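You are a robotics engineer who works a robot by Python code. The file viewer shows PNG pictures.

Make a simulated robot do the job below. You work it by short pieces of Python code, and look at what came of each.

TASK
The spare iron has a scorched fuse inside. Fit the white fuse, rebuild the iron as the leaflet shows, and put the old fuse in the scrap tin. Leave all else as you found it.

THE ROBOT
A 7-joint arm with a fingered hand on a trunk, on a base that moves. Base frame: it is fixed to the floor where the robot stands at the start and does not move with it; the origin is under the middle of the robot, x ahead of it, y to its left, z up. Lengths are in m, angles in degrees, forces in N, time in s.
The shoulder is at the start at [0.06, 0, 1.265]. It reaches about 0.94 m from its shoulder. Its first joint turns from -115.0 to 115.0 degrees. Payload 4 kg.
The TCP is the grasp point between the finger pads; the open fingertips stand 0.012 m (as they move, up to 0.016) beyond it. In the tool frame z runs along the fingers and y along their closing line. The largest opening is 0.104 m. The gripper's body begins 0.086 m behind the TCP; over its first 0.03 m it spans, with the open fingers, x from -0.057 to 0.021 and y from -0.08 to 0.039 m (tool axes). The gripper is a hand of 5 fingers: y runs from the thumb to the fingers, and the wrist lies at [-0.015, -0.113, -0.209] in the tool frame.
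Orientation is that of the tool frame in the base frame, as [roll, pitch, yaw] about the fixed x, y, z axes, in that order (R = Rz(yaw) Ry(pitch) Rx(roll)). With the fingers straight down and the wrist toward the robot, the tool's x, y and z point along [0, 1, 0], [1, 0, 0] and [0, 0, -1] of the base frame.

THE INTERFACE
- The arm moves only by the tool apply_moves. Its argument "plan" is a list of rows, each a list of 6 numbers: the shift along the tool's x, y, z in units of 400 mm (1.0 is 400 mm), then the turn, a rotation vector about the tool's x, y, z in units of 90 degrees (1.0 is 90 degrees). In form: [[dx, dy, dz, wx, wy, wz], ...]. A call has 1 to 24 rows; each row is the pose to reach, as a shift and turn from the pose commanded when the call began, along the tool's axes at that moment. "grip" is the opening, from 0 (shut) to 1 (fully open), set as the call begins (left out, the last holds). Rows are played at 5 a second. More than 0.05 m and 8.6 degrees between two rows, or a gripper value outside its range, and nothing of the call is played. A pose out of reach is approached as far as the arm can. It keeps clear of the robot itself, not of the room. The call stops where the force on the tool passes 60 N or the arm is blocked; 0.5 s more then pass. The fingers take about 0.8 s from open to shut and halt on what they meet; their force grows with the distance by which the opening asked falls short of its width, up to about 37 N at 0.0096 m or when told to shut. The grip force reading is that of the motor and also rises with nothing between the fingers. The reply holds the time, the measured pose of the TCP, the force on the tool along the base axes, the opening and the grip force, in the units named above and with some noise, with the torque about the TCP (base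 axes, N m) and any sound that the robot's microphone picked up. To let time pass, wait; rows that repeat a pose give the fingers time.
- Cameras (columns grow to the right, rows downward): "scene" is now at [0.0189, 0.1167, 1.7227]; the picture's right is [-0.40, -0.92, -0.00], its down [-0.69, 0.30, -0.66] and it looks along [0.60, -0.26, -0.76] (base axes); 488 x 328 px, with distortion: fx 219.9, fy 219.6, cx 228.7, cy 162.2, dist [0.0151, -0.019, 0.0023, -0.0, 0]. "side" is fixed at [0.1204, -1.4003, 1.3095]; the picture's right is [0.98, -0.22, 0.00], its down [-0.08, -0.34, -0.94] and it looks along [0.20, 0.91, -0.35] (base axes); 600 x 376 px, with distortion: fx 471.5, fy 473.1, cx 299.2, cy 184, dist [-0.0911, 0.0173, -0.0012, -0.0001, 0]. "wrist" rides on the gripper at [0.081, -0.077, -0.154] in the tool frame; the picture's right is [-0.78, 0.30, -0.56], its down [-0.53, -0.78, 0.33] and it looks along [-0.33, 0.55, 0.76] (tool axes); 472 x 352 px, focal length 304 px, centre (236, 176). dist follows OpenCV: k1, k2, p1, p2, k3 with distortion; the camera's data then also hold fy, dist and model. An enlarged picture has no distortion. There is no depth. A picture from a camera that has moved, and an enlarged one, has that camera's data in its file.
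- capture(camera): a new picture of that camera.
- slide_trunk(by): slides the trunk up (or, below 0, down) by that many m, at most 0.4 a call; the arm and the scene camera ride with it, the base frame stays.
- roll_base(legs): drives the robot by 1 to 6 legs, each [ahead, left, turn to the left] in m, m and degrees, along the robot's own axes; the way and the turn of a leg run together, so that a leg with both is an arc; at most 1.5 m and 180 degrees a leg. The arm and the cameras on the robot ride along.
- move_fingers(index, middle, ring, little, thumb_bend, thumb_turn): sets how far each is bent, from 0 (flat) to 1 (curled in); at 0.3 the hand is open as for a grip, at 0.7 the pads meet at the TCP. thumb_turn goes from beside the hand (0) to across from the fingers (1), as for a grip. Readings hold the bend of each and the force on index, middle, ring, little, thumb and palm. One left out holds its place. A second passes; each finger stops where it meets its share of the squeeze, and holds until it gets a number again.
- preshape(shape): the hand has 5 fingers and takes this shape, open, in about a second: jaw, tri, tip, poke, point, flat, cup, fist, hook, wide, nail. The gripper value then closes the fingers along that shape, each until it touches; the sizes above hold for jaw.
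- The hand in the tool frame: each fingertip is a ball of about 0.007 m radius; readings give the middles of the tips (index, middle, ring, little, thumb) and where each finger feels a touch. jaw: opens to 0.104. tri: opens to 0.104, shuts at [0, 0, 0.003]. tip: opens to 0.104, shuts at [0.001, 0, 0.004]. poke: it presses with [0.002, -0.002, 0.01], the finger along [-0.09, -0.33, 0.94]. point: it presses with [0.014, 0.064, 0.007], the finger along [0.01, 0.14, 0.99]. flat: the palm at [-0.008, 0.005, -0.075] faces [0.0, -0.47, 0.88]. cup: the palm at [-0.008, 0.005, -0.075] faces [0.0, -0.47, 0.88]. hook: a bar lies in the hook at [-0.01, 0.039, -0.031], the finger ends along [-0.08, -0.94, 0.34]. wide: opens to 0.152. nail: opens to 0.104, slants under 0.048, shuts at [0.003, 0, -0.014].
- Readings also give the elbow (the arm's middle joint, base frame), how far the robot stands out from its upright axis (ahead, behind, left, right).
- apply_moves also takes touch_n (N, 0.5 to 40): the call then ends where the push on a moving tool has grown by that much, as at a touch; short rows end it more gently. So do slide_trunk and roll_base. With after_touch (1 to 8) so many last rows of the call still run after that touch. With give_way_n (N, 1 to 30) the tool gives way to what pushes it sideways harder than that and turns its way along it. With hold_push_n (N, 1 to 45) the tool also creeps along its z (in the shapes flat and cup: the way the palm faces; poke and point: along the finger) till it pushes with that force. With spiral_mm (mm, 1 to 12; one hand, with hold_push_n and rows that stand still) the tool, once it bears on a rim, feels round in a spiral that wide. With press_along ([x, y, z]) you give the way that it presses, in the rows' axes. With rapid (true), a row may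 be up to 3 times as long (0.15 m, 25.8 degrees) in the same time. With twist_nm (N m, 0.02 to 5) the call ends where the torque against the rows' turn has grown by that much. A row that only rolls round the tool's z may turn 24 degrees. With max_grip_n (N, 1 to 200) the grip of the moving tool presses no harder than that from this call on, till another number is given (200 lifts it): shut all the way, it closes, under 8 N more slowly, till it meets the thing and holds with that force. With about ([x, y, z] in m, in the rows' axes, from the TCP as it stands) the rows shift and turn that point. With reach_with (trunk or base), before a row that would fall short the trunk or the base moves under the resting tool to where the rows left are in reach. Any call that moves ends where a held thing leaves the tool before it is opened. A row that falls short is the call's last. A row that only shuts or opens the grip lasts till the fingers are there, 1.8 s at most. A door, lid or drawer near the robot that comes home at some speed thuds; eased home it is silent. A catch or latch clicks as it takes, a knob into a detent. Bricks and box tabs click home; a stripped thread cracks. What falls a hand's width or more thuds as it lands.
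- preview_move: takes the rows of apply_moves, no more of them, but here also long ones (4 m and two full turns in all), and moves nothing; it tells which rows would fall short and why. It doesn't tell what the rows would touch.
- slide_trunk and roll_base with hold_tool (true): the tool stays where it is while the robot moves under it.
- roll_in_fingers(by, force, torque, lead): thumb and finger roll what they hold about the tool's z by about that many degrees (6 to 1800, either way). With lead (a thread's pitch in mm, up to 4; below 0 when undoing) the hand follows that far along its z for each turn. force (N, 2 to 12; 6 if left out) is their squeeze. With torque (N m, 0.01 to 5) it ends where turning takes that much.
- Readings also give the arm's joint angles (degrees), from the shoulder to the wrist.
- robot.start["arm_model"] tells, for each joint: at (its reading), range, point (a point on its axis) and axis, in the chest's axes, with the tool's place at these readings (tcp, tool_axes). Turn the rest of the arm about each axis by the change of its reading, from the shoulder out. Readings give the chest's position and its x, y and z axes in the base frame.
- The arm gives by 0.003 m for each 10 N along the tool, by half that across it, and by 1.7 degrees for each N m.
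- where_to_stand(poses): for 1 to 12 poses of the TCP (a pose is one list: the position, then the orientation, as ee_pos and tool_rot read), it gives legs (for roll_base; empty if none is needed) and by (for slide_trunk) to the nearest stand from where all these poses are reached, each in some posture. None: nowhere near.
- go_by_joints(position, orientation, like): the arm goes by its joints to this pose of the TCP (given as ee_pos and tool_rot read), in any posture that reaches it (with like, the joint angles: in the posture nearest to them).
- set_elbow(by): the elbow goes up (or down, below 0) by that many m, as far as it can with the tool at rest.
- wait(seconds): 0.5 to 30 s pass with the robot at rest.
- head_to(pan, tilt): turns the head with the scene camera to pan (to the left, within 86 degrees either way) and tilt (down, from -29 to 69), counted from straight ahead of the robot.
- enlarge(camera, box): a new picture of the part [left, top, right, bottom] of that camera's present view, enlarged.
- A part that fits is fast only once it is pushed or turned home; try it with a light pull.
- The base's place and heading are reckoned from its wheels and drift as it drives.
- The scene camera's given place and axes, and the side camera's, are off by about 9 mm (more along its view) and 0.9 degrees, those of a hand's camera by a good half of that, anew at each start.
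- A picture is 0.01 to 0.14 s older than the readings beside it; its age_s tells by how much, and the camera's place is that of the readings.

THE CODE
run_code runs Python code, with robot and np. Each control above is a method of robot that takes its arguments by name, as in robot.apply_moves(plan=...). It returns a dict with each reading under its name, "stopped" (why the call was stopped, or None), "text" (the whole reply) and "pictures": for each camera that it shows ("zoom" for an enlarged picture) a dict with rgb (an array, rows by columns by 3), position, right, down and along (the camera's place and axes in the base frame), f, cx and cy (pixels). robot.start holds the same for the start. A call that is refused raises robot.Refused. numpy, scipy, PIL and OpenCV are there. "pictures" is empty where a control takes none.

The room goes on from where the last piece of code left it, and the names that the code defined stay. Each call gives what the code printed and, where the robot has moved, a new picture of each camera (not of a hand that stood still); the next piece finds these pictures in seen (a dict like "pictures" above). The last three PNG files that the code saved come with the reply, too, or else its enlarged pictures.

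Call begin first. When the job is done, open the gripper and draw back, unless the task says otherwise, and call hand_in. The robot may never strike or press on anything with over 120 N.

Request:
begin()

```text
The code runs in /workdir/runs/start0.
t: 0.0
ee_pos: [0.0656, -0.416, 0.994]
tool_rot: [179.9, 0.1, 89.9]
contact_force: [0.2, -0.6, 0.4]
wrist_torque: [-0.04, -0.01, -0.03]
grip_width: 0.1036
grasp_force: 0.1
shape: jaw
bend: [0.3, 0.3, 0.3, 0.3, 0.3, 0.97]
finger forces: [0.0, 0.1, 0.0, 0.1, 0.0, 0.0]
fingertips: [[0.0058, 0.0577, 0.0038], [-0.0107, 0.0586, 0.0042], [-0.0285, 0.059, 0.0001], [-0.0427, 0.0574, -0.0189], [0.0001, -0.0591, 0.0018]]
joint angles: [90.7, 49.0, -17.4, 100.6, -120.7, -61.3, 32.6]
elbow: [0.0579, -0.2637, 1.4952]
trunk travel left (down, up): [-0.845, 0.145]
robot x, y, heading: [0.0018, 0.0033, -0.1]
stands out: [0.276, 0.276, 0.276, 0.485]
chest position: [-0.0002, -0.0015, 1.2651]
chest axes: [[1.0, 0.0, 0.0002], [0.0, 1.0, 0.0011], [-0.0002, -0.0011, 1.0]]
head pan, tilt: [-23.3, 49.0]
at 0 s; pictures: scene, wrist, side
```

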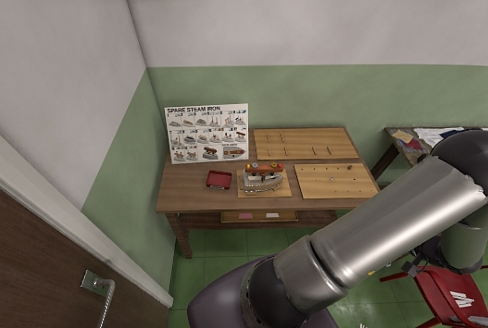

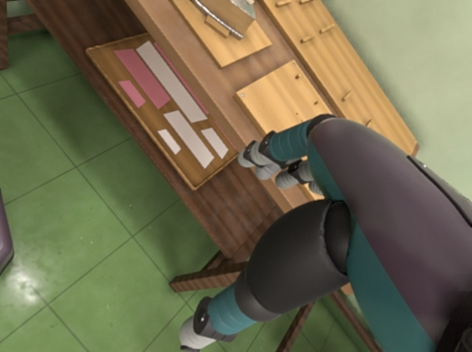

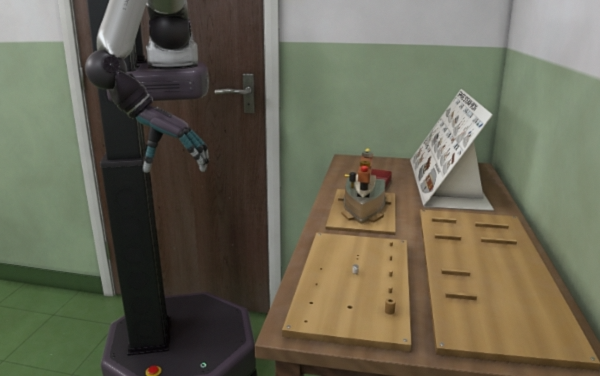

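```python
print(robot.start.keys())
print(robot.start['arm_model'])
r=robot.enlarge(camera='scene',box=[160,98,256,168])
r=robot.enlarge(camera='scene',box=[200,145,300,210])
r=robot.enlarge(camera='side',box=[320,140,410,230])
print(r['text'])
```

```text
dict_keys(['stopped', 'text', 't', 'ee_pos', 'tool_rot', 'contact_force', 'wrist_torque', 'grip_width', 'grasp_force', 'shape', 'bend', 'finger forces', 'fingertips', 'joint angles', 'elbow', 'trunk travel left (down, up)', 'robot x, y, heading', 'stands out', 'chest position', 'chest axes', 'head pan, tilt', 'pictures', 'arm_model'])
{'at': [90.68, 48.99, -17.42, 100.6, -120.72, -61.26, 32.64], 'range': [[-112.0, 112.0], [-18.0, 155.0], [-147.0, 147.0], [2.0, 152.0], [-164.0, 164.0], [-115.0, 115.0], [-172.0, 172.0]], 'point': [[0.0602, 0.0013, -0.0999], [0.0602, 0.0014, 0.0001], [0.0593, -0.0778, 0.0691], [0.0571, -0.2625, 0.2301], [0.0235, -0.3155, 0.1373], [-0.0479, -0.4284, -0.0597], [-0.0057, -0.4285, -0.1156]], 'axis': [[-0.0002, -0.0011, -1.0], [0.9999, -0.0118, -0.0002], [-0.0088, -0.7538, 0.657], [0.9517, -0.208, -0.2259], [-0.3001, -0.474, -0.8278], [-0.4303, 0.8418, -0.3261], [0.6022, -0.0014, -0.7983]], 'slides': [False, False, False, False, False, False, False], 'tcp': [0.0657, -0.4137, -0.2689], 'tool_axes': [[0.0004, 1.0, -0.0015], [1.0, -0.0004, 0.0005], [0.0005, -0.0015, -1.0]]}
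4.17 times; it has an f, cx and cy of its own
at 0 s; pictures: 002_zoom.png, 003_zoom.png, 004_zoom.png
```

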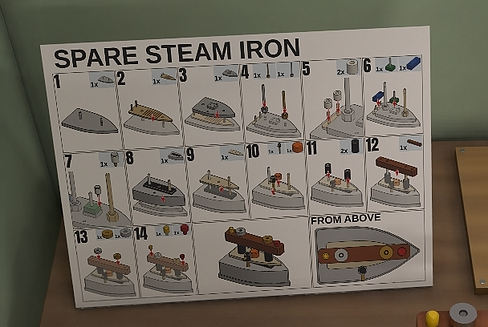

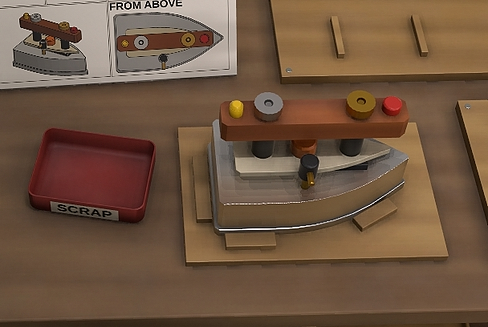

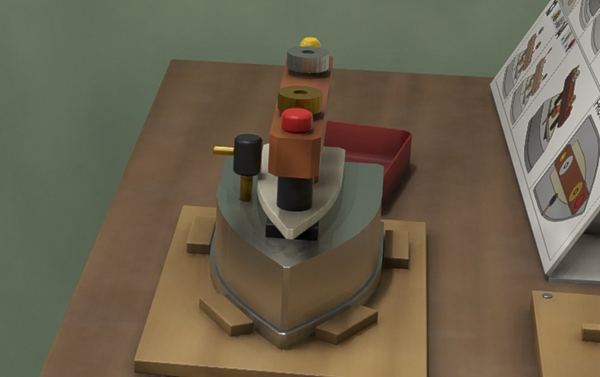

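```python
r=robot.enlarge(camera='scene',box=[164,108,212,140])
r=robot.enlarge(camera='scene',box=[204,106,252,138])
r=robot.enlarge(camera='scene',box=[290,155,385,210])
print(r['text'])
```

```text
5.15 times; it has an f, cx and cy of its own
at 0 s; pictures: 005_zoom.png, 006_zoom.png, 007_zoom.png
```

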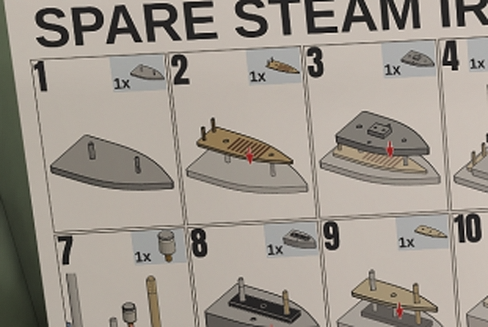

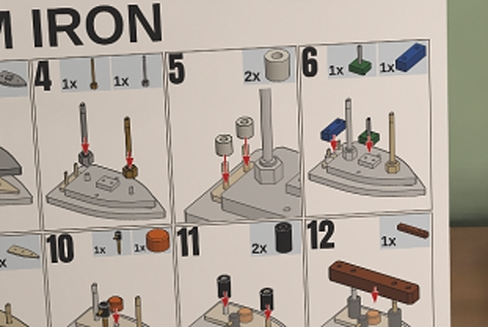

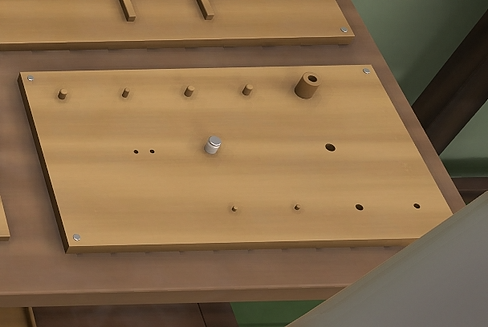

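```python
import cv2
from scipy.spatial.transform import Rotation as Rot
from PIL import Image
P=robot.start['pictures']
for k,v in P.items(): print(k,{a:(b if a!='rgb' else b.shape) for a,b in v.items()})
def ray(p,u,v):
    f=p['f'];fy=p.get('fy',f)
    if p.get('dist') is not None:
        K=np.array([[f,0,p['cx']],[0,fy,p['cy']],[0,0,1.]])
        x,y=cv2.undistortPoints(np.array([[[u,v]]],float),K,np.array(p['dist'],float))[0,0]
    else: x,y=(u-p['cx'])/f,(v-p['cy'])/fy
    d=np.array(p['right'])*x+np.array(p['down'])*y+np.array(p['along'])
    return np.array(p['position'],float),d/np.linalg.norm(d)
def onz(p,u,v,z):
    o,d=ray(p,u,v);return o+d*(z-o[2])/d[2]
def tri(*obs):
    A=np.zeros((3,3));b=np.zeros(3);R=[]
    for p,u,v in obs:
        o,d=ray(p,u,v);M=np.eye(3)-np.outer(d,d);A+=M;b+=M@o;R.append((o,M))
    X=np.linalg.solve(A,b)
    return X,[float(np.linalg.norm(M@(X-o))) for o,M in R]
def proj(p,X):
    X=np.array(X,float)-np.array(p['position'])
    x,y,z=X@np.array(p['right']),X@np.array(p['down']),X@np.array(p['along'])
    f=p['f'];fy=p.get('fy',f)
    if p.get('dist') is not None:
        K=np.array([[f,0,p['cx']],[0,fy,p['cy']],[0,0,1.]])
        return cv2.projectPoints(np.array([[x,y,z]]),np.zeros(3),np.zeros(3),K,np.array(p['dist'],float))[0][0,0]
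    return np.array([f*x/z+p['cx'],fy*y/z+p['cy']])
np.set_printoptions(precision=4,suppress=True,linewidth=150)
zs=robot.enlarge(camera='scene',box=[200,145,300,210])['pictures']['zoom']
zd=robot.enlarge(camera='side',box=[320,140,410,230])['pictures']['zoom']
print({a:(b if a!='rgb' else b.shape) for a,b in zs.items()})
print('red',tri((zs,393,102),(zd,297,116)))
print('yellow',tri((zs,236,104),(zd,311,41)))
print('brass',tri((zs,361,100),(zd,300,93)))
print('steel',tri((zs,268,102),(zd,308,52)))
print('board',tri((zs,448,257),(zd,137,361)),tri((zs,422,123),(zd,428,372)),tri((zs,186,262),(zd,182,207)),tri((zs,178,127),(zd,427,222)))
```

```text
scene {'position': array([0.0189, 0.1167, 1.7227]), 'right': array([-0.396 , -0.9182, -0.0011]), 'down': array([-0.6934,  0.2998, -0.6553]), 'along': array([ 0.602 , -0.2588, -0.7554]), 'f': 219.9, 'cx': 228.7, 'cy': 162.2, 'fy': 219.6, 'dist': array([ 0.0151, -0.019 ,  0.0023, -0.    ,  0.    ]), 'model': 'radial', 'age_s': 0.018, 'rgb': (328, 488, 3)}
wrist {'position': array([-0.0131, -0.3339,  1.1479]), 'right': array([ 0.2956, -0.7768,  0.5561]), 'down': array([-0.7765, -0.5344, -0.3338]), 'along': array([ 0.5564, -0.3332, -0.7612]), 'f': 304.5, 'cx': 236.0, 'cy': 176.0, 'age_s': 0.047, 'rgb': (352, 472, 3)}
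side {'position': array([ 0.1204, -1.4003,  1.3095]), 'right': array([ 0.976 , -0.2179,  0.    ]), 'down': array([-0.0766, -0.3434, -0.9361]), 'along': array([ 0.2039,  0.9136, -0.3518]), 'f': 471.5, 'cx': 299.2, 'cy': 184.0, 'fy': 473.1, 'dist': array([-0.0911,  0.0173, -0.0012, -0.0001,  0.    ]), 'model': 'radial', 'age_s': 0.016, 'rgb': (376, 600, 3)}
{'position': array([0.0189, 0.1167, 1.7227]), 'right': array([-0.396 , -0.9182, -0.0011]), 'down': array([-0.6934,  0.2998, -0.6553]), 'along': array([ 0.602 , -0.2588, -0.7554]), 'f': 1073.4, 'cx': 140.2, 'cy': 89.2, 'age_s': 0.018, 'rgb': (327, 488, 3)}
red (array([ 0.5225, -0.3621,  0.9424]), [0.0066144025258118655, 0.006614402525812099])
yellow (array([ 0.5805, -0.2244,  0.944 ]), [0.004726788319678088, 0.004726788319678043])
brass (array([ 0.5343, -0.3333,  0.9466]), [0.006258322904378524, 0.006258322904378761])
steel (array([ 0.5686, -0.2522,  0.9458]), [0.005378715127445241, 0.005378715127445287])
board (array([ 0.4192, -0.3898,  0.8052]), [0.005498665374868324, 0.005498665374868472]) (array([ 0.5722, -0.4561,  0.813 ]), [0.004042371021970836, 0.00404237102197077]) (array([ 0.5193, -0.1491,  0.8027]), [0.004867042427454476, 0.004867042427454289]) (array([ 0.6785, -0.2131,  0.8029]), [0.005132625806317003, 0.00513262580631692])
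at 0 s; pictures: 008_zoom.png, 009_zoom.png
```

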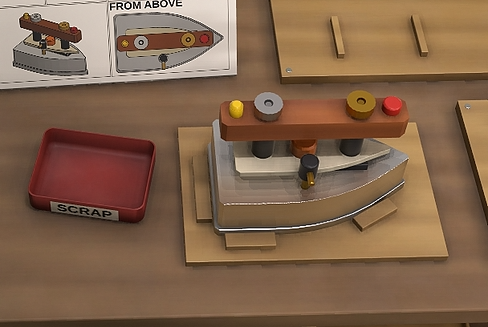

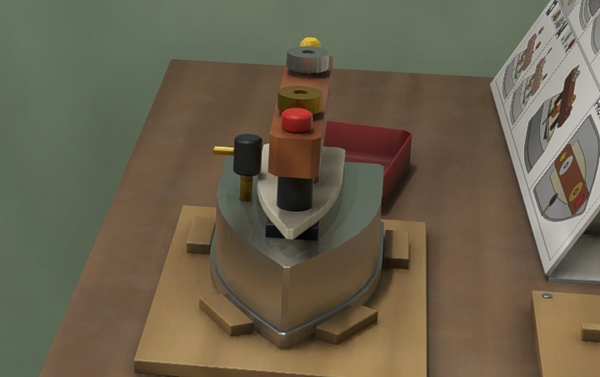

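```python
S=P['scene']
for n,(u,v),z in [('tab FL',(156,209),0.795),('tab BR',(344,127),0.795),('tab FR',(379,193),0.795),('tab F mid',(300,207),0.795),('peg TL',(294,165),0.805),('peg TR',(362,164),0.805),('peg BL',(303,197),0.805),('rack TL',(254,129),0.805),('rack TR',(342,128),0.805),('rack BL',(256,159),0.805),('rack BR',(358,157),0.805),('leaf L',(172,163),0.8),('leaf R',(249,159),0.8),('tin',(219,180),0.81),('fuse',(331,180),0.82)]:
    X=onz(S,u,v,z);a=np.radians(-23)
    print(n,X,np.round([X[0]*np.cos(a)+X[1]*np.sin(a),-X[0]*np.sin(a)+X[1]*np.cos(a)],3))
r=robot.enlarge(camera='scene',box=[166,124,214,156])
r=robot.enlarge(camera='scene',box=[204,122,252,154])
r=robot.enlarge(camera='scene',box=[245,115,365,195])
```

```text
tab FL [0.6264 0.2282 0.795 ] [0.487 0.455]
tab BR [ 0.7406 -1.0059  0.795 ] [ 1.075 -0.637]
tab FR [ 0.2775 -0.8062  0.795 ] [ 0.57  -0.634]
tab F mid [ 0.3666 -0.3997  0.795 ] [ 0.494 -0.225]
peg TL [ 0.5905 -0.5168  0.805 ] [ 0.746 -0.245]
peg TR [ 0.4502 -0.8621  0.805 ] [ 0.751 -0.618]
peg BL [ 0.4025 -0.4398  0.805 ] [ 0.542 -0.248]
rack TL [ 0.9435 -0.4563  0.805 ] [ 1.047 -0.051]
rack TR [ 0.7301 -0.9751  0.805 ] [ 1.053 -0.612]
rack BL [ 0.7115 -0.3473  0.805 ] [ 0.791 -0.042]
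rack BR [ 0.4985 -0.8809  0.805 ] [ 0.803 -0.616]
leaf L [0.8736 0.0908 0.8   ] [0.769 0.425]
leaf R [ 0.7309 -0.3137  0.8   ] [ 0.795 -0.003]
tin [ 0.6549 -0.1024  0.81  ] [0.643 0.162]
fuse [ 0.4237 -0.6209  0.82  ] [ 0.633 -0.406]
at 0 s; pictures: 010_zoom.png, 011_zoom.png, 012_zoom.png
```

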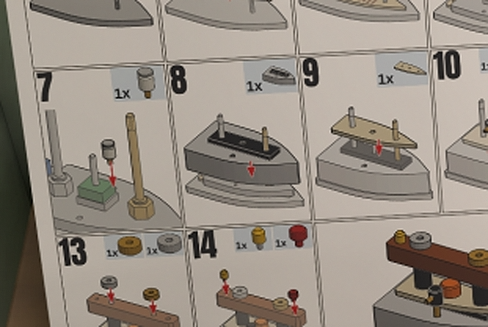

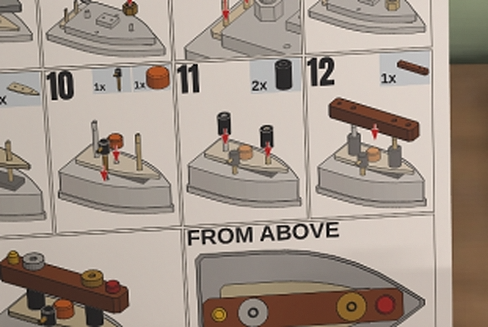

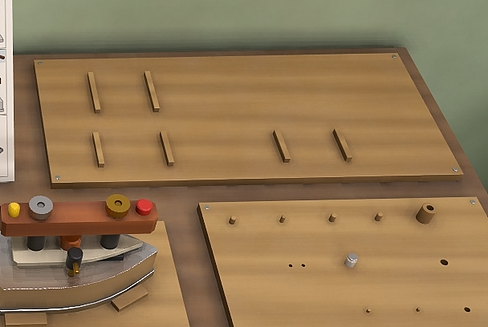

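```python
print(onz(S,450,295,0.45),onz(S,415,270,0.45),onz(S,380,278,0.0),onz(S,187,256,0))
r=robot.head_to(pan=-70,tilt=55); a=r['pictures']
print(a.keys())
def save(p,name,scale=1):
    im=Image.fromarray(p['rgb'] if isinstance(p,dict) else p)
    if scale!=1: im=im.resize((int(im.width*scale),int(im.height*scale)),Image.LANCZOS)
    im.save(name)
s1=robot.capture(camera='scene')['pictures']['scene'];save(s1,'a.png',1.5)
robot.head_to(pan=20,tilt=65)
s2=robot.capture(camera='scene')['pictures']['scene'];save(s2,'b.png',1.5)
robot.head_to(pan=-23,tilt=65)
```

```text
[-0.2288 -0.9983  0.45  ] [-0.0672 -0.936   0.45  ] [-0.0327 -1.0294  0.    ] [0.656  0.1866 0.    ]
dict_keys([])
at 5 s; pictures: scene, wrist, side, a.png, b.png
```

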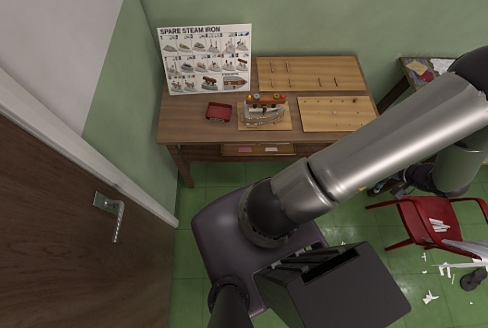

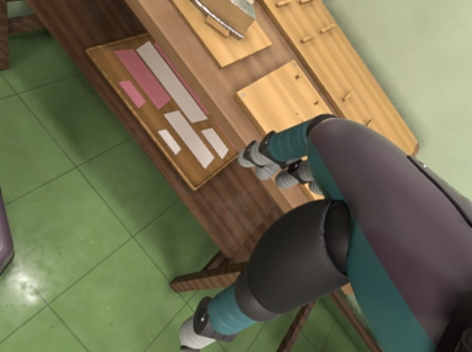

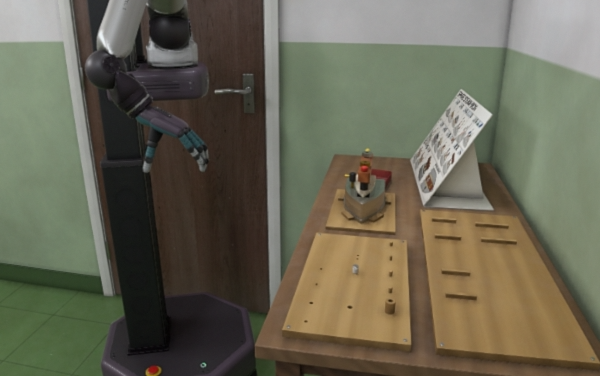

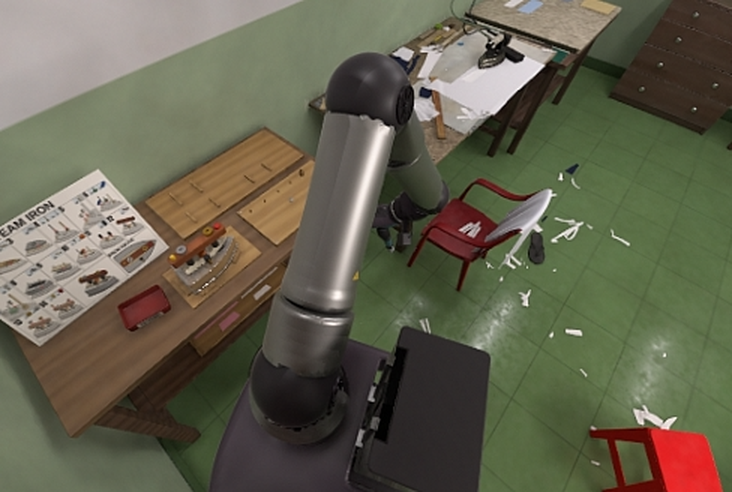

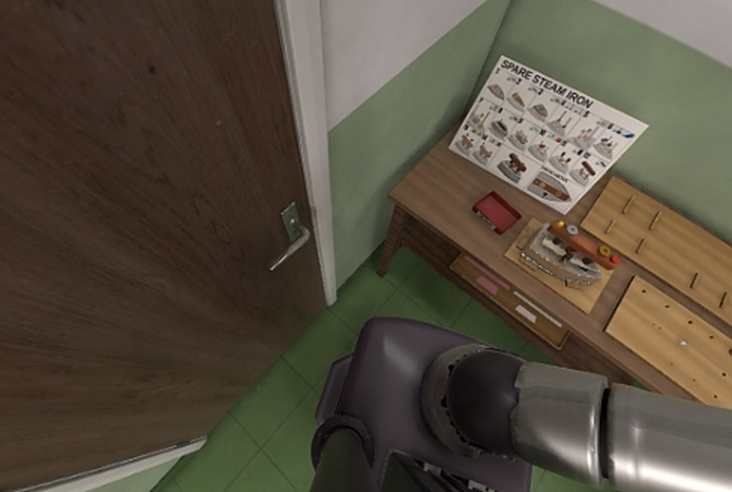

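```python
r=robot.roll_base(legs=[[0,0,-23],[0.12,-0.18,0]])
print(r['text'])
r=robot.head_to(pan=0,tilt=55)
```

```text
t: 8.4
ee_pos: [-0.0571, -0.6198, 0.9937]
tool_rot: [179.9, -0.1, 67.3]
contact_force: [-0.7, 0.6, 0.4]
wrist_torque: [0.02, -0.02, 0.01]
grip_width: 0.1036
grasp_force: 0.1
shape: jaw
bend: [0.3, 0.3, 0.3, 0.3, 0.3, 0.97]
finger forces: [0.0, 0.1, 0.0, 0.0, 0.0, 0.0]
fingertips: [[0.0058, 0.0577, 0.0038], [-0.0107, 0.0586, 0.0042], [-0.0285, 0.059, 0.0001], [-0.0427, 0.0574, -0.0189], [0.0001, -0.0591, 0.0018]]
joint angles: [90.7, 49.0, -17.5, 100.5, -120.8, -61.3, 32.7]
elbow: [-0.006, -0.4736, 1.4934]
trunk travel left (down, up): [-0.845, 0.145]
robot x, y, heading: [0.0423, -0.2099, -22.8]
stands out: [0.276, 0.276, 0.276, 0.486]
chest position: [0.0418, -0.2132, 1.2651]
chest axes: [[0.9226, -0.3857, 0.0], [0.3857, 0.9226, 0.0013], [-0.0005, -0.0012, 1.0]]
head pan, tilt: [-22.9, 65.0]
at 10 s; pictures: scene, wrist, side
```

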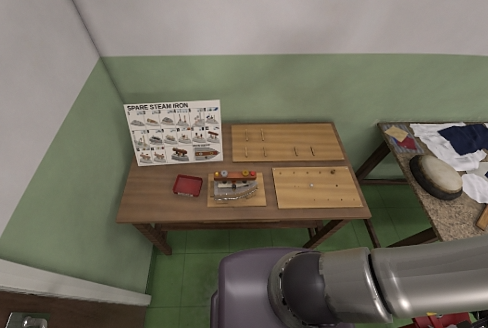

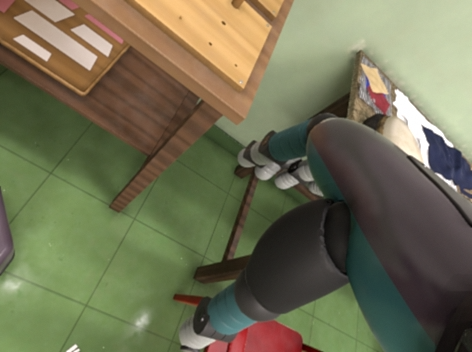

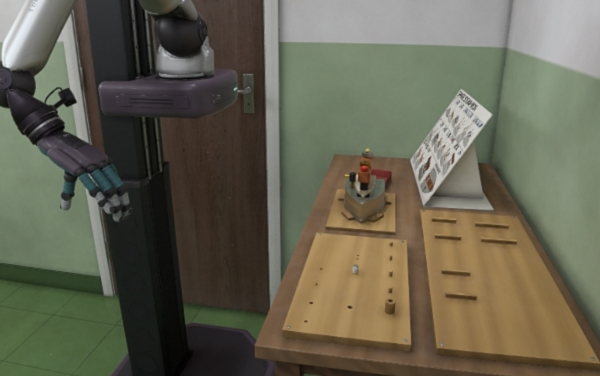

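```python
TA=np.radians(-23.0)
def Rz(a): 
    c,s=np.cos(a),np.sin(a);return np.array([[c,-s,0],[s,c,0],[0,0,1.]])
TB=Rz(TA)   # table->base
def B(p): return TB@np.array(p,float)
def T(p): return TB.T@np.array(p,float)
R0=np.array([[0,1,0],[1,0,0],[0,0,-1.]])
def RT(psi=0): return TB@Rz(np.radians(psi))@R0
def eul(R): return Rot.from_matrix(R).as_euler('xyz',degrees=True)
def Rm(e): return Rot.from_euler('xyz',e,degrees=True).as_matrix()
last=robot.wait(seconds=0.5)
ps=[]
for i in range(6):
    r=robot.wait(seconds=0.5);ps.append(list(r['ee_pos'])+list(r['tool_rot']))
print(np.array(ps))
print(r['text'])
poses=[list(B(p))+list(eul(RT(0))) for p in [(0.62,-0.05,0.83),(0.62,-0.05,1.05),(0.64,0.16,0.85),(0.57,-0.45,0.82),(0.72,-0.55,0.82),(0.85,-0.2,0.82),(0.85,-0.42,0.82),(0.97,-0.2,0.82)]]
print(robot.where_to_stand(poses=[[float(x) for x in p] for p in poses]))
```

```text
[[ -0.0572  -0.6197   0.9938 179.9     -0.1     67.3   ]
 [ -0.0572  -0.6197   0.9938 179.9     -0.1     67.3   ]
 [ -0.0572  -0.6197   0.9938 179.9     -0.1     67.3   ]
 [ -0.0571  -0.6197   0.9938 179.9     -0.1     67.3   ]
 [ -0.0572  -0.6197   0.9938 179.9     -0.1     67.3   ]
 [ -0.0572  -0.6197   0.9938 179.9     -0.1     67.3   ]]
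t: 13.2
ee_pos: [-0.0572, -0.6197, 0.9938]
tool_rot: [179.9, -0.1, 67.3]
contact_force: [0.8, -0.7, -0.6]
mean force: [0.26, -0.51, 0.27]
wrist_torque: [0.02, 0.0, -0.01]
grip_width: 0.1036
grasp_force: 0.0
shape: jaw
bend: [0.3, 0.3, 0.3, 0.3, 0.3, 0.97]
finger forces: [0.0, 0.1, 0.0, 0.0, 0.0, 0.1]
fingertips: [[0.0058, 0.0577, 0.0038], [-0.0107, 0.0586, 0.0042], [-0.0285, 0.059, 0.0001], [-0.0427, 0.0574, -0.0189], [0.0001, -0.0591, 0.0018]]
joint angles: [90.7, 49.0, -17.5, 100.6, -120.8, -61.3, 32.7]
elbow: [-0.006, -0.4736, 1.4934]
trunk travel left (down, up): [-0.845, 0.145]
robot x, y, heading: [0.0424, -0.2101, -22.8]
stands out: [0.276, 0.276, 0.276, 0.485]
chest position: [0.0419, -0.2131, 1.2651]
chest axes: [[0.9226, -0.3857, 0.0002], [0.3857, 0.9226, 0.0011], [-0.0006, -0.0009, 1.0]]
head pan, tilt: [0.0, 55.1]
{'stopped': None, 'text': 'legs: [[0.15, 0.0, 0.0]]\nby: -0.1', 'legs': [[0.15, 0.0, 0.0]], 'by': -0.1, 'pictures': {}}
at 13 s; pictures: scene, wrist, side
```

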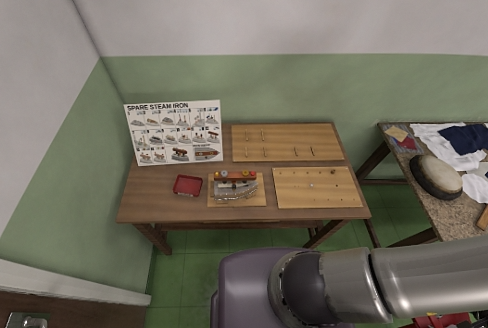

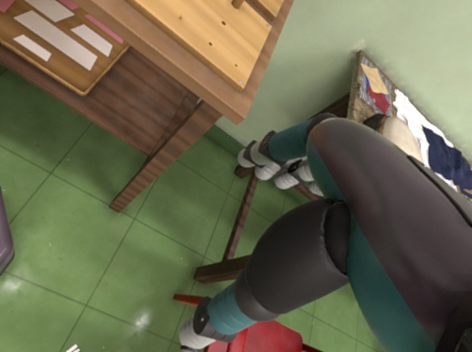

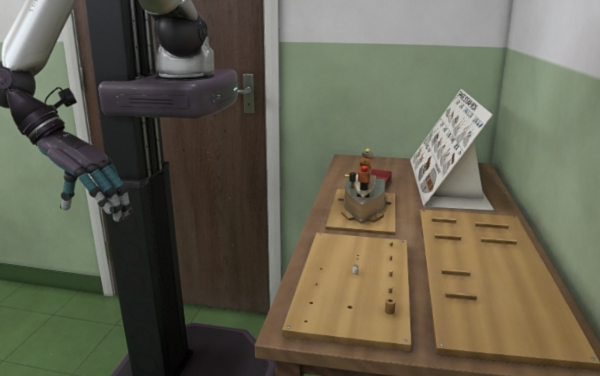

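```python
S=seen['scene']
zz=robot.enlarge(camera='scene',box=[225,115,365,215])['pictures']['zoom']
for p in [(0.62,-0.05,0.83),(0.62,-0.05,1.05),(0.64,0.16,0.85),(0.57,-0.45,0.82),(0.72,-0.55,0.82),(0.85,-0.2,0.82),(0.85,-0.42,0.82),(0.97,-0.2,0.82)]:
    print(p,robot.where_to_stand(poses=[[float(x) for x in list(B(p))+list(eul(RT(0)))]])['text'].replace('\n',' '))
for n,(u,v) in dict(a=(245,136),b=(262,136),c=(246,153),d=(265,152),e=(296,152),f=(312,151)).items(): print(n,T(onz(S,u,v,0.81)))
```

```text
(0.62, -0.05, 0.83) legs: [] by: 0.0
(0.62, -0.05, 1.05) legs: [] by: 0.0
(0.64, 0.16, 0.85) legs: [] by: 0.0
(0.57, -0.45, 0.82) legs: [] by: 0.0
(0.72, -0.55, 0.82) legs: [[0.075, -0.075, 0.0]] by: 0.0
(0.85, -0.2, 0.82) legs: [[0.075, 0.0, 0.0]] by: 0.0
(0.85, -0.42, 0.82) legs: [[0.075, 0.0, 0.0]] by: -0.1
(0.97, -0.2, 0.82) legs: [[0.15, 0.0, 0.0]] by: -0.1
a [ 0.9474 -0.1108  0.81  ]
b [ 0.9479 -0.2038  0.81  ]
c [ 0.8303 -0.1116  0.81  ]
d [ 0.8374 -0.2103  0.81  ]
e [ 0.8383 -0.3706  0.81  ]
f [ 0.8454 -0.4546  0.81  ]
at 13 s; pictures: scene, wrist, side, 031_zoom.png
```

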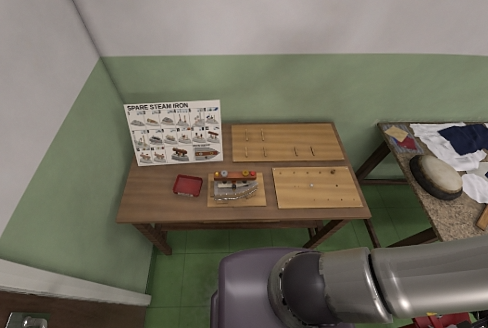

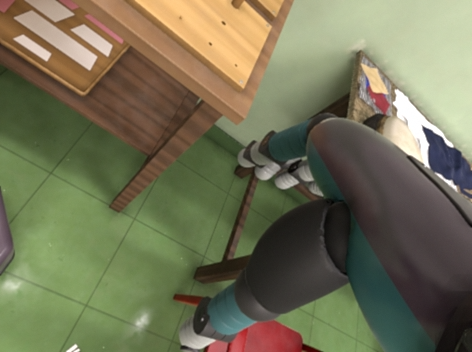

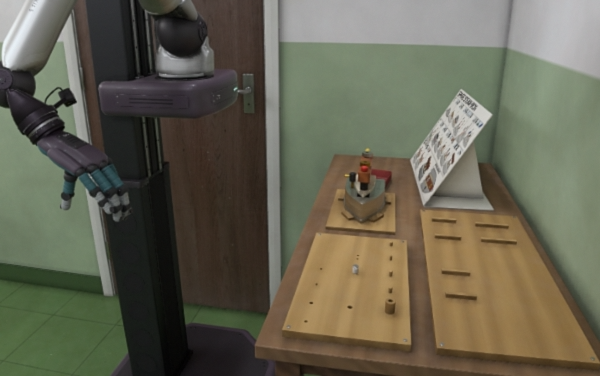

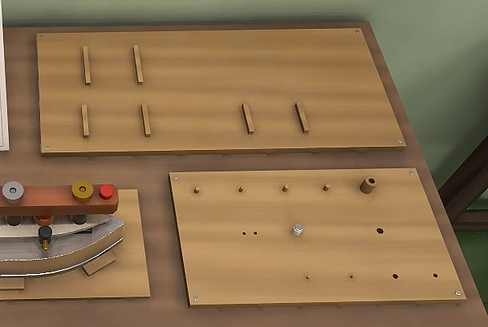

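```python
r=robot.roll_base(legs=[[0.09,-0.02,0]])
print(r['stopped'],r['robot x, y, heading'],T(list(r['robot x, y, heading'][:2])+[0]))
last=r
def st(r=None):
    r=r or last
    R=TB.T@Rm(r['tool_rot'])@R0.T
    print('t',r['t'],'stop:',r['stopped'],'| P',T(r['ee_pos']),'rv',Rot.from_matrix(R).as_rotvec(degrees=True).round(1),'F',T(r['contact_force']).round(1),'Tq',T(r['wrist_torque']).round(2),'w',r['grip_width'],'g',r['grasp_force'],'ff',r['finger forces'], 'snd' if 'sound' in r['text'] else '', [ (k,r[k]) for k in r if k not in KNOWN])
KNOWN=set(r.keys())|{'mean force'}
def pose():
    return np.array(last['ee_pos'],float),Rm(last['tool_rot'])
def rows_to(p0,Ra,p1,Rb,step=0.04,astep=7.5,n=None):
    d=Ra.T@(p1-p0); rv=Rot.from_matrix(Ra.T@Rb).as_rotvec(degrees=True)
    if n is None: n=max(1,int(np.ceil(max(np.linalg.norm(d)/step,np.linalg.norm(rv)/astep)-1e-9)))
    return [[float(x) for x in list(d*k/n/0.4)+list(rv*k/n/90)] for k in range(1,n+1)]
def am(**kw):
    global last
    last=robot.apply_moves(**kw);return last
def prev(p,R):
    p0,Ra=pose()
    return robot.preview_move(plan=rows_to(p0,Ra,B(p),R,n=12))['text']
print(prev((0.52,-0.42,1.05),RT(0)))
for p in [(0.62,-0.05,0.83),(0.62,-0.05,1.05),(0.64,0.16,0.85),(0.57,-0.45,0.82),(0.72,-0.55,0.82),(0.85,-0.2,0.82),(0.85,-0.42,0.82),(0.95,-0.16,0.85)]:
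    print(p,robot.where_to_stand(poses=[[float(x) for x in list(B(p))+list(eul(RT(0)))]])['text'].replace('\n',' '))
```

```text
None [0.1183, -0.2645, -22.8] [ 0.2122 -0.1973  0.    ]
every row is in reach
fingertips at the last pose, as now bent (base frame): [[0.37, -0.605, 1.048], [0.364, -0.621, 1.047], [0.358, -0.637, 1.051], [0.35, -0.65, 1.07], [0.26, -0.565, 1.049]]
(0.62, -0.05, 0.83) legs: [] by: 0.0
(0.62, -0.05, 1.05) legs: [] by: 0.0
(0.64, 0.16, 0.85) legs: [] by: 0.0
(0.57, -0.45, 0.82) legs: [] by: 0.0
(0.72, -0.55, 0.82) legs: [] by: 0.0
(0.85, -0.2, 0.82) legs: [] by: 0.0
(0.85, -0.42, 0.82) legs: [] by: -0.1
(0.95, -0.16, 0.85) legs: [[0.075, 0.0, 0.0]] by: 0.0
at 15 s; pictures: scene, wrist, side
```

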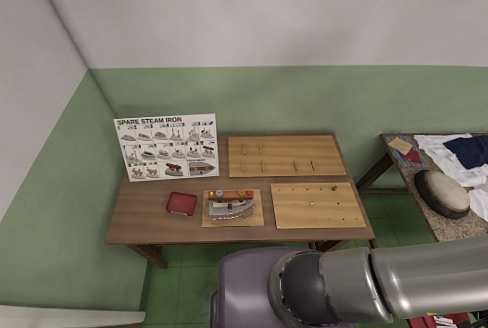

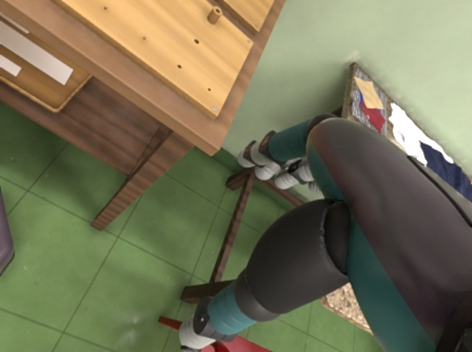

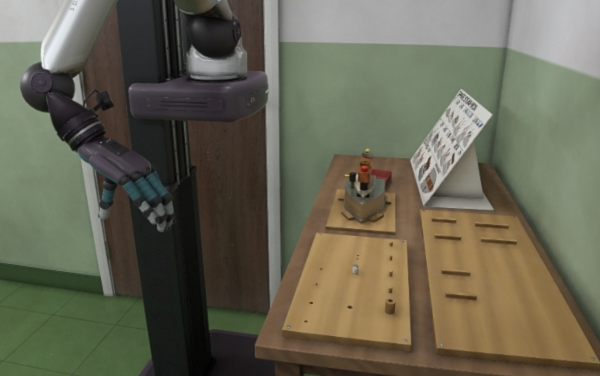

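```python
last=robot.slide_trunk(by=-0.08,hold_tool=True);st()
last=robot.head_to(pan=25,tilt=45)
S=robot.capture(camera='scene')['pictures']['scene']
c=proj(S,B((0.83,0.21,0.93)));print(c)
save(S,'a.png',2)
```

```text
t 16.8 stop: None | P [ 0.2781 -0.6127  0.9948] rv [0.1 0.  0.3] F [ 0.5 -0.6  0. ] Tq [-0.02  0.   -0.01] w 0.1035 g 0.0 ff [0.0, 0.0, 0.0, 0.0, 0.0, 0.0]  []
[242.6304 176.3002]
at 18 s; pictures: scene, wrist, side, a.png
```

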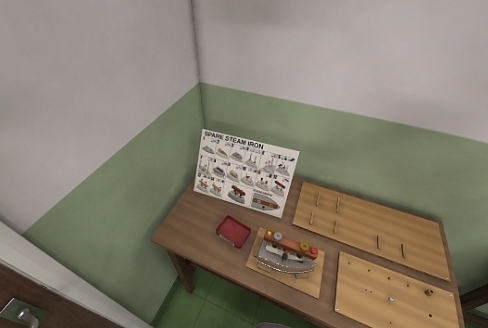

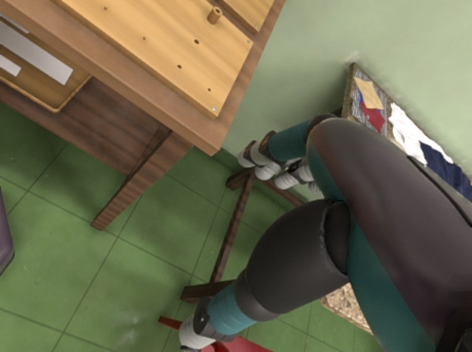

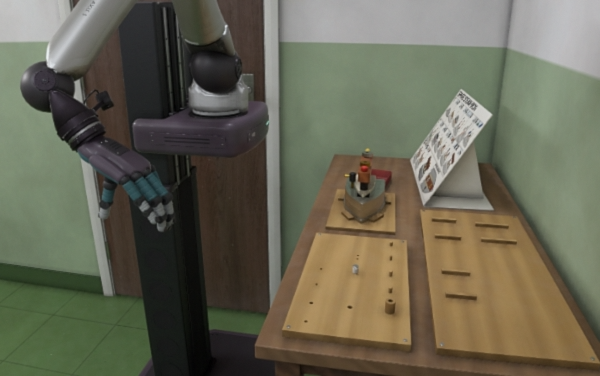

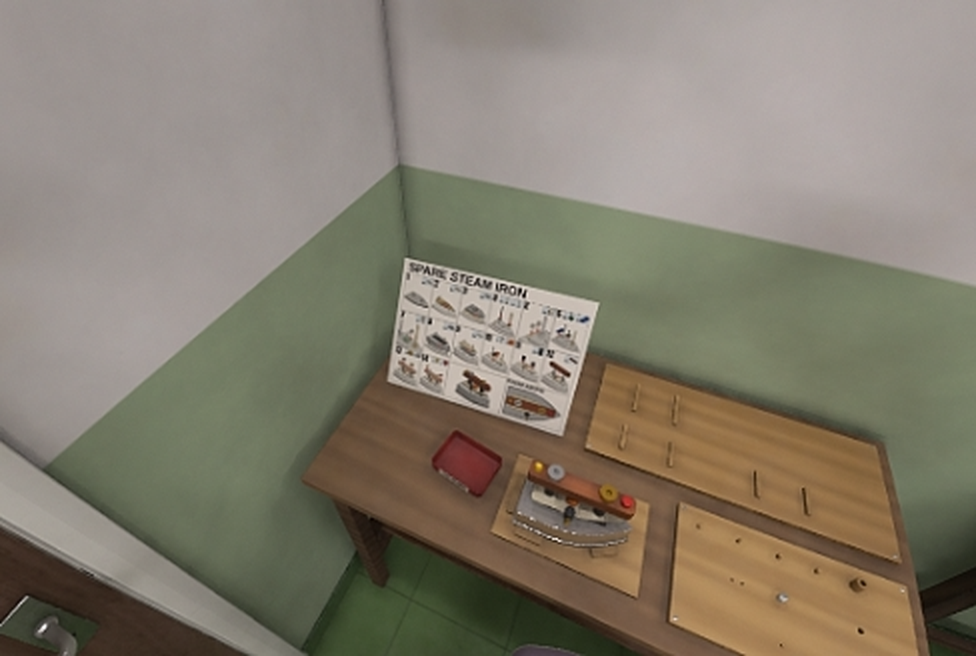

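```python
def go(p=None,psi=None,R=None,step=0.04,astep=7.5,fine=0,quiet=False,**kw):
    """p in table frame"""
    p0,Ra=pose()
    p1=p0 if p is None else B(p)
    Rb=R if R is not None else (RT(psi) if psi is not None else Ra)
    while True:
        p0,Ra=pose()
        rows=rows_to(p0,Ra,p1,Rb,step,astep)
        more=len(rows)>24
        r=am(plan=rows[:24],**kw)
        if r['stopped'] or not more: break
    for i in range(fine):
        if r['stopped']: break
        p0,Ra=pose()
        if np.linalg.norm(p1-p0)<0.00015 and Rot.from_matrix(Ra.T@Rb).magnitude()<np.radians(0.15): break
        rows=rows_to(p0,Ra,p1,Rb,n=1)
        r=am(plan=rows*2)
    if not quiet or r['stopped']: st()
    return r
def Pt(): return T(last['ee_pos'])
go((0.40,-0.55,1.05),0)
go((0.56,-0.42,1.05),0)
last=robot.head_to(pan=0,tilt=58)
print(last['joint angles'],last['elbow'])
```

```text
t 19.4 stop: None | P [ 0.3975 -0.5488  1.0495] rv [-0.   0.1  0.3] F [-1.2 -0.2 -0.6] Tq [0. 0. 0.] w 0.1035 g 0.0 ff [0.1, 0.0, 0.0, 0.0, 0.0, 0.0]  [("joints allow a turn about the tool's z of", [70.0, -270.0])]
t 21.5 stop: None | P [ 0.5646 -0.4207  1.0499] rv [ 0.1 -0.  -0.2] F [-0.4 -0.3 -0.6] Tq [ 0.03  0.02 -0.01] w 0.1035 g 0.0 ff [0.0, 0.0, 0.0, 0.1, 0.1, 0.0]  [("joints allow a turn about the tool's z of", [30.0, -300.0])]
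[48.3, 12.3, -5.5, 127.7, -115.0, -33.3, 72.9] [0.1928, -0.3566, 1.5238]
at 23 s; pictures: scene, wrist, side
```

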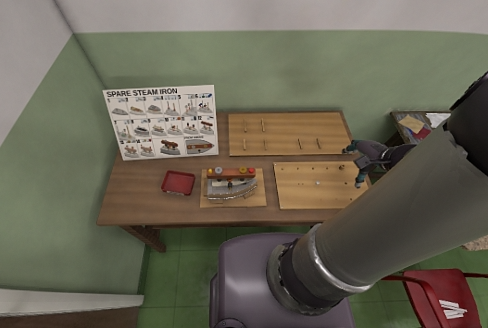

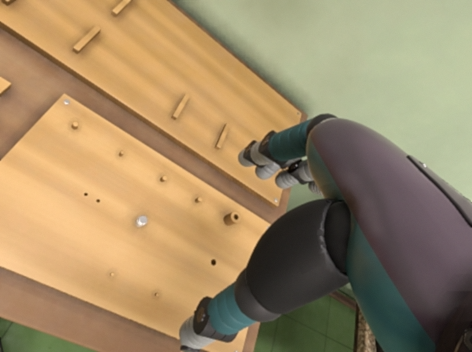

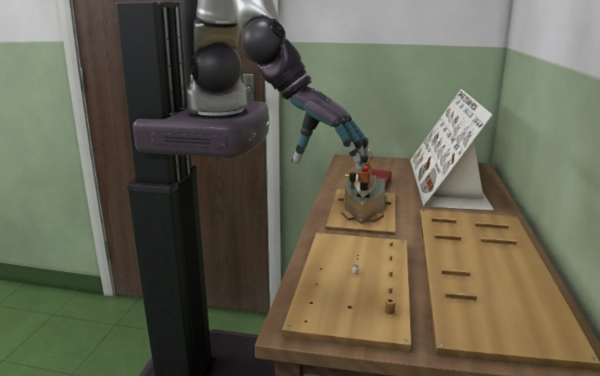

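```python
VIEWS={}
def snap(name,cam='wrist'):
    global last
    r=robot.capture(camera=cam);p=r['pictures'][cam]
    p=dict(p);p['tcp']=np.array(last['ee_pos']);p['R']=Rm(last['tool_rot']);VIEWS[name]=p;return p
def zoom(box,cam='wrist',name=None):
    p=dict(robot.enlarge(camera=cam,box=[int(round(b)) for b in box])['pictures']['zoom'])
    p['tcp']=np.array(last['ee_pos']);p['R']=Rm(last['tool_rot'])
    if name: VIEWS[name]=p
    return p
snap('v0')
go((0.60,-0.15,1.06),0);snap('v1')
go((0.62,0.08,1.06),0);p=snap('v2')
print(last['joint angles'],last['elbow'])
```

```text
t 25.2 stop: None | P [ 0.6012 -0.1523  1.0616] rv [-0.2 -0.2 -0.1] F [-0.7  1.4 -0.5] Tq [-0.02 -0.04  0.01] w 0.1035 g 0.1 ff [0.1, 0.0, 0.0, 0.0, 0.1, 0.0]  [("joints allow a turn about the tool's z of", [10.0, 0.0])]
t 26.1 stop: None | P [ 0.6065 -0.0803  1.06  ] rv [ 0.2 -0.1  0.4] F [ 0.5 -0.5  0.4] Tq [ 0.02 -0.   -0.04] w 0.1035 g 0.1 ff [0.0, 0.0, 0.0, 0.0, 0.0, 0.0]  [('out of reach, approached as far as the arm can', 'row 2 (row 2: joint 2, 7 at its end (1 is at the shoulder); short by 0.008 m and 0.0 degrees)'), ("joints allow a turn about the tool's z of", [0.0, -10.0])]
[78.0, -17.8, 95.1, 136.7, -145.9, -7.6, 170.6] [0.1883, -0.1813, 1.5207]
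at 26 s; pictures: scene, wrist, side
```

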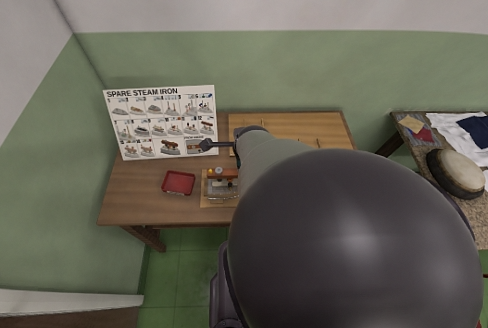

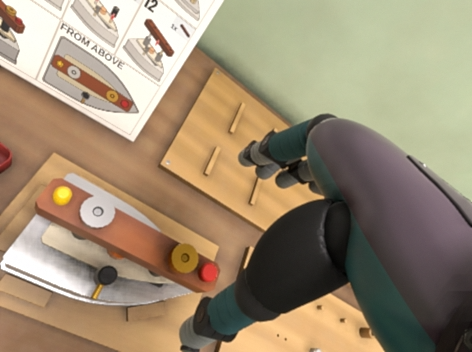

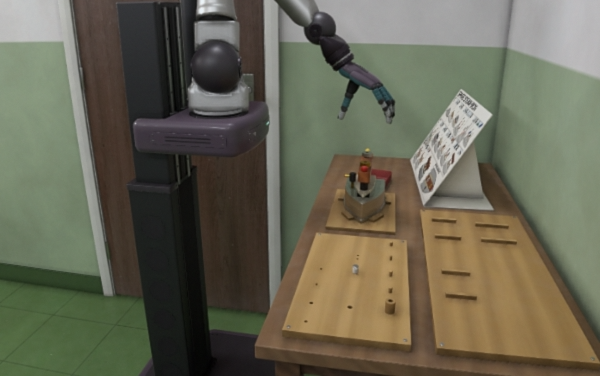

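```python
AM=robot.start['arm_model']
q0=np.array(AM['at']);PTS=np.array(AM['point']);AX=np.array(AM['axis']);RNG=np.array(AM['range'])
def fk(q,chest=None,CR=None):
    Rr=np.eye(3);t=np.zeros(3);pts=[]
    for i in range(7):
        pts.append(Rr@PTS[i]+t)
        Ri=Rot.from_rotvec(AX[i]/np.linalg.norm(AX[i])*np.radians(q[i]-q0[i])).as_matrix()
        t=Rr@(PTS[i]-Ri@PTS[i])+t;Rr=Rr@Ri
    p=Rr@np.array(AM['tcp'])+t;R=Rr@np.array(AM['tool_axes']).T
    if chest is None: chest=np.array(last['chest position'])
    if CR is None: CR=np.array(last['chest axes']).T
    return CR@p+chest,CR@R,[CR@x+chest for x in pts]
p,R,pts=fk(last['joint angles']);print(p,last['ee_pos'],eul(R),last['tool_rot'])
from scipy.optimize import least_squares
def ik(pT,R,like,dz=0,w=0.0005):
    ch=np.array(last['chest position'])+[0,0,dz]
    like=np.array(like,float)
    def f(q):
        p,Rq,_=fk(q,ch)
        return np.r_[(p-B(pT))*10,Rot.from_matrix(R.T@Rq).as_rotvec()*2,w*(q-like)*0.05]
    s=least_squares(f,np.clip(like,RNG[:,0]+1,RNG[:,1]-1),bounds=(RNG[:,0],RNG[:,1]))
    p,Rq,pts=fk(s.x,ch)
    return s.x,np.linalg.norm(p-B(pT)),T(pts[3])
for dz in (0,0.08,0.2):
  print('dz',dz)
  for pT in [(0.62,-0.05,1.02),(0.62,-0.05,0.85),(0.64,0.16,0.85),(0.57,-0.45,0.82),(0.72,-0.4,0.82),(0.84,-0.16,0.83),(0.84,-0.41,0.82),(0.95,-0.16,0.85)]:
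    for like in ([0,40,0,100,0,30,0],[50,60,-60,100,-60,-50,60]):
        q,e,el=ik(pT,RT(0),like,dz);print(pT,q.round(0),round(e,4),el.round(2))
```

```text
[ 0.5283 -0.3093  1.0597] [0.5269, -0.3109, 1.06] [179.9108  -0.1338  67.3049] [179.9, -0.2, 67.4]
dz 0
(0.62, -0.05, 1.02) [-12.  14.  17. 134. -95.  21. 117.] 0.0 [ 0.35 -0.17  1.52]
(0.62, -0.05, 1.02) [-28.  13.   0. 134. -94.  17. 118.] 0.0 [ 0.34 -0.15  1.53]
(0.62, -0.05, 0.85) [-31.  50.  -3. 130.  27. -36.   3.] 0.0 [ 0.5  -0.05  1.41]
(0.62, -0.05, 0.85) [-63.  59. -35. 130.  -4. -30.  55.] 0.0 [0.4  0.08 1.36]
(0.64, 0.16, 0.85) [-42.  57.  13. 101.  81. -37. -42.] 0.0 [0.49 0.   1.38]
(0.64, 0.16, 0.85) [-29.  61.  30. 101.  74. -50. -46.] 0.0 [ 0.54 -0.05  1.35]
(0.57, -0.45, 0.82) [ 57.  57.   1. 117. -63. -33.   8.] 0.0 [ 0.43 -0.44  1.38]
(0.57, -0.45, 0.82) [ 21.  67. -37. 117. -57. -62.  30.] 0.0 [ 0.57 -0.31  1.32]
(0.72, -0.4, 0.82) [ 50.  62.  19. 104. -35. -14.  -8.] 0.0 [ 0.47 -0.43  1.35]
(0.72, -0.4, 0.82) [  7.  66. -33. 104. -55. -45.  49.] 0.0 [ 0.59 -0.23  1.32]
(0.84, -0.16, 0.83) [ -3.  61.  -2.  94.   2. -11.   1.] 0.0 [ 0.58 -0.17  1.36]
(0.84, -0.16, 0.83) [-22.  65. -26.  94. -44. -19.  66.] 0.0 [ 0.56 -0.07  1.33]
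(0.84, -0.41, 0.82) [ 44.  70.  25.  80. -19.   2. -22.] 0.0 [ 0.51 -0.42  1.3 ]
(0.84, -0.41, 0.82) [  5.  73. -34.  80. -69. -37.  75.] 0.0 [ 0.6  -0.22  1.29]
(0.95, -0.16, 0.85) [-3. 68. -2. 68.  1.  7.  2.] 0.0 [ 0.6  -0.18  1.31]
(0.95, -0.16, 0.85) [  4.  69.   9.  68. -49.   9.  44.] 0.0 [ 0.6  -0.21  1.31]
dz 0.08
(0.62, -0.05, 1.02) [-41.  31. -13. 134.  35. -20.  -5.] 0.0 [ 0.41 -0.08  1.56]
(0.62, -0.05, 1.02) [-72.  42. -48. 134. -22. -18.  64.] 0.0 [0.34 0.03 1.52]
(0.62, -0.05, 0.85) [-29.  66.  -0. 122.  24. -44.   6.] 0.0 [ 0.55 -0.04  1.41]
(0.62, -0.05, 0.85) [-56.  72. -25. 122.   9. -37.  45.] 0.0 [0.46 0.08 1.37]
(0.64, 0.16, 0.85) [-48.  68.   6.  95.  74. -34. -30.] 0.0 [0.49 0.05 1.39]
(0.64, 0.16, 0.85) [-35.  71.  22.  95.  67. -46. -36.] 0.0 [ 0.54 -0.    1.38]
(0.57, -0.45, 0.82) [ 55.  71.  -1. 109. -55. -38.   0.] 0.0 [ 0.46 -0.46  1.38]
(0.57, -0.45, 0.82) [ 23.  80. -32. 109. -48. -64.  26.] 0.0 [ 0.59 -0.33  1.32]
(0.72, -0.4, 0.82) [ 44.  73.  12.  96. -38. -22.  -4.] 0.0 [ 0.51 -0.42  1.37]
(0.72, -0.4, 0.82) [  8.  79. -30.  96. -45. -47.  43.] 0.0 [ 0.61 -0.24  1.33]
(0.84, -0.16, 0.83) [ -3.  73.  -1.  87.   3. -17.   1.] 0.0 [ 0.6  -0.17  1.37]
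(0.84, -0.16, 0.83) [-24.  78. -29.  87. -33. -23.  62.] 0.0 [ 0.58 -0.06  1.34]
(0.84, -0.41, 0.82) [ 43.  82.  25.  73. -25.  -2. -20.] 0.0 [ 0.52 -0.43  1.32]
(0.84, -0.41, 0.82) [  7.  84. -31.  73. -61. -35.  68.] 0.0 [ 0.62 -0.24  1.3 ]
(0.95, -0.16, 0.85) [-3. 79. -2. 61.  1.  2.  2.] 0.0 [ 0.61 -0.18  1.33]
(0.95, -0.16, 0.85) [  0.  79.   4.  61. -55.   4.  53.] 0.0 [ 0.61 -0.19  1.33]
dz 0.2
(0.62, -0.05, 1.02) [-30.  56.  -2. 127.  26. -40.   5.] 0.0 [ 0.52 -0.05  1.58]
(0.62, -0.05, 1.02) [-61.  64. -31. 127.   1. -33.  51.] 0.0 [0.42 0.08 1.54]
(0.62, -0.05, 0.85) [-26.  87.   2. 106.  23. -50.   6.] 0.0 [ 0.58 -0.04  1.4 ]
(0.62, -0.05, 0.85) [-43.  89. -12. 106.  20. -43.  28.] 0.0 [0.52 0.05 1.39]
(0.64, 0.16, 0.85) [-48.  87.   6.  80.  66. -35. -23.] 0.0 [0.5  0.07 1.4 ]
(0.64, 0.16, 0.85) [-38.  90.  19.  80.  60. -45. -30.] 0.0 [0.55 0.02 1.39]
(0.57, -0.45, 0.82) [ 51.  91.  -5.  92. -51. -43.   0.] 0.0 [ 0.49 -0.46  1.38]
(0.57, -0.45, 0.82) [ 26.  99. -28.  92. -40. -62.  23.] 0.0 [ 0.58 -0.34  1.33]
(0.72, -0.4, 0.82) [ 39.  92.   6.  80. -40. -27.   1.] 0.0 [ 0.54 -0.41  1.37]
(0.72, -0.4, 0.82) [ 11.  97. -27.  80. -37. -45.  40.] 0.0 [ 0.61 -0.26  1.34]
(0.84, -0.16, 0.83) [ -3.  92.  -1.  70.   3. -19.   0.] 0.0 [ 0.62 -0.17  1.37]
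(0.84, -0.16, 0.83) [-23.  97. -29.  70. -22. -23.  59.] 0.0 [ 0.59 -0.06  1.34]
(0.84, -0.41, 0.82) [ 30.  98.   5.  54. -72. -14.  44.] 0.0 [ 0.57 -0.36  1.34]
(0.84, -0.41, 0.82) [ 11. 102. -30.  54. -54. -32.  66.] 0.0 [ 0.61 -0.26  1.31]
(0.95, -0.16, 0.85) [-3. 99. -3. 42.  2.  2.  3.] 0.0 [ 0.62 -0.18  1.33]
(0.95, -0.16, 0.85) [ -0.  99.   4.  42. -54.   3.  52.] 0.0 [ 0.62 -0.19  1.33]
at 26 s; pictures: none, as the robot has not moved
```

```python
last=robot.slide_trunk(by=0.18);st()
def gj(pT,R,like):
    global last
    last=robot.go_by_joints(position=[float(x) for x in B(pT)],orientation=[float(x) for x in eul(R)],like=[float(x) for x in like]);st();print(last['joint angles'],T(last['elbow']))
q,e,el=ik((0.62,-0.02,1.12),RT(0),[-20,40,10,125,30,-35,0]);print(q,e)
gj((0.62,-0.02,1.12),RT(0),q)
```

```text
t 28.8 stop: None | P [ 0.6066 -0.0801  1.2389] rv [ 0.2 -0.2  0.4] F [-0.9 -0.   0.5] Tq [ 0.01 -0.02  0.02] w 0.1035 g 0.1 ff [0.0, 0.0, 0.0, 0.0, 0.1, 0.0]  []
[-32.9522  30.9713   0.6012 131.6612  54.4984 -24.5209 -23.8979] 1.5339996757352278e-07
t 34.0 stop: None | P [ 0.6209 -0.0203  1.1189] rv [-0.   0.1  0.1] F [-0.2  0.1  0.3] Tq [0.02 0.02 0.  ] w 0.1035 g 0.1 ff [0.0, 0.0, 0.1, 0.0, 0.0, 0.0]  []
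[-34.1, 31.2, -0.2, 131.4, 54.8, -24.3, -23.7] [ 0.4171 -0.0961  1.6599]
at 34 s; pictures: scene, wrist, side
```

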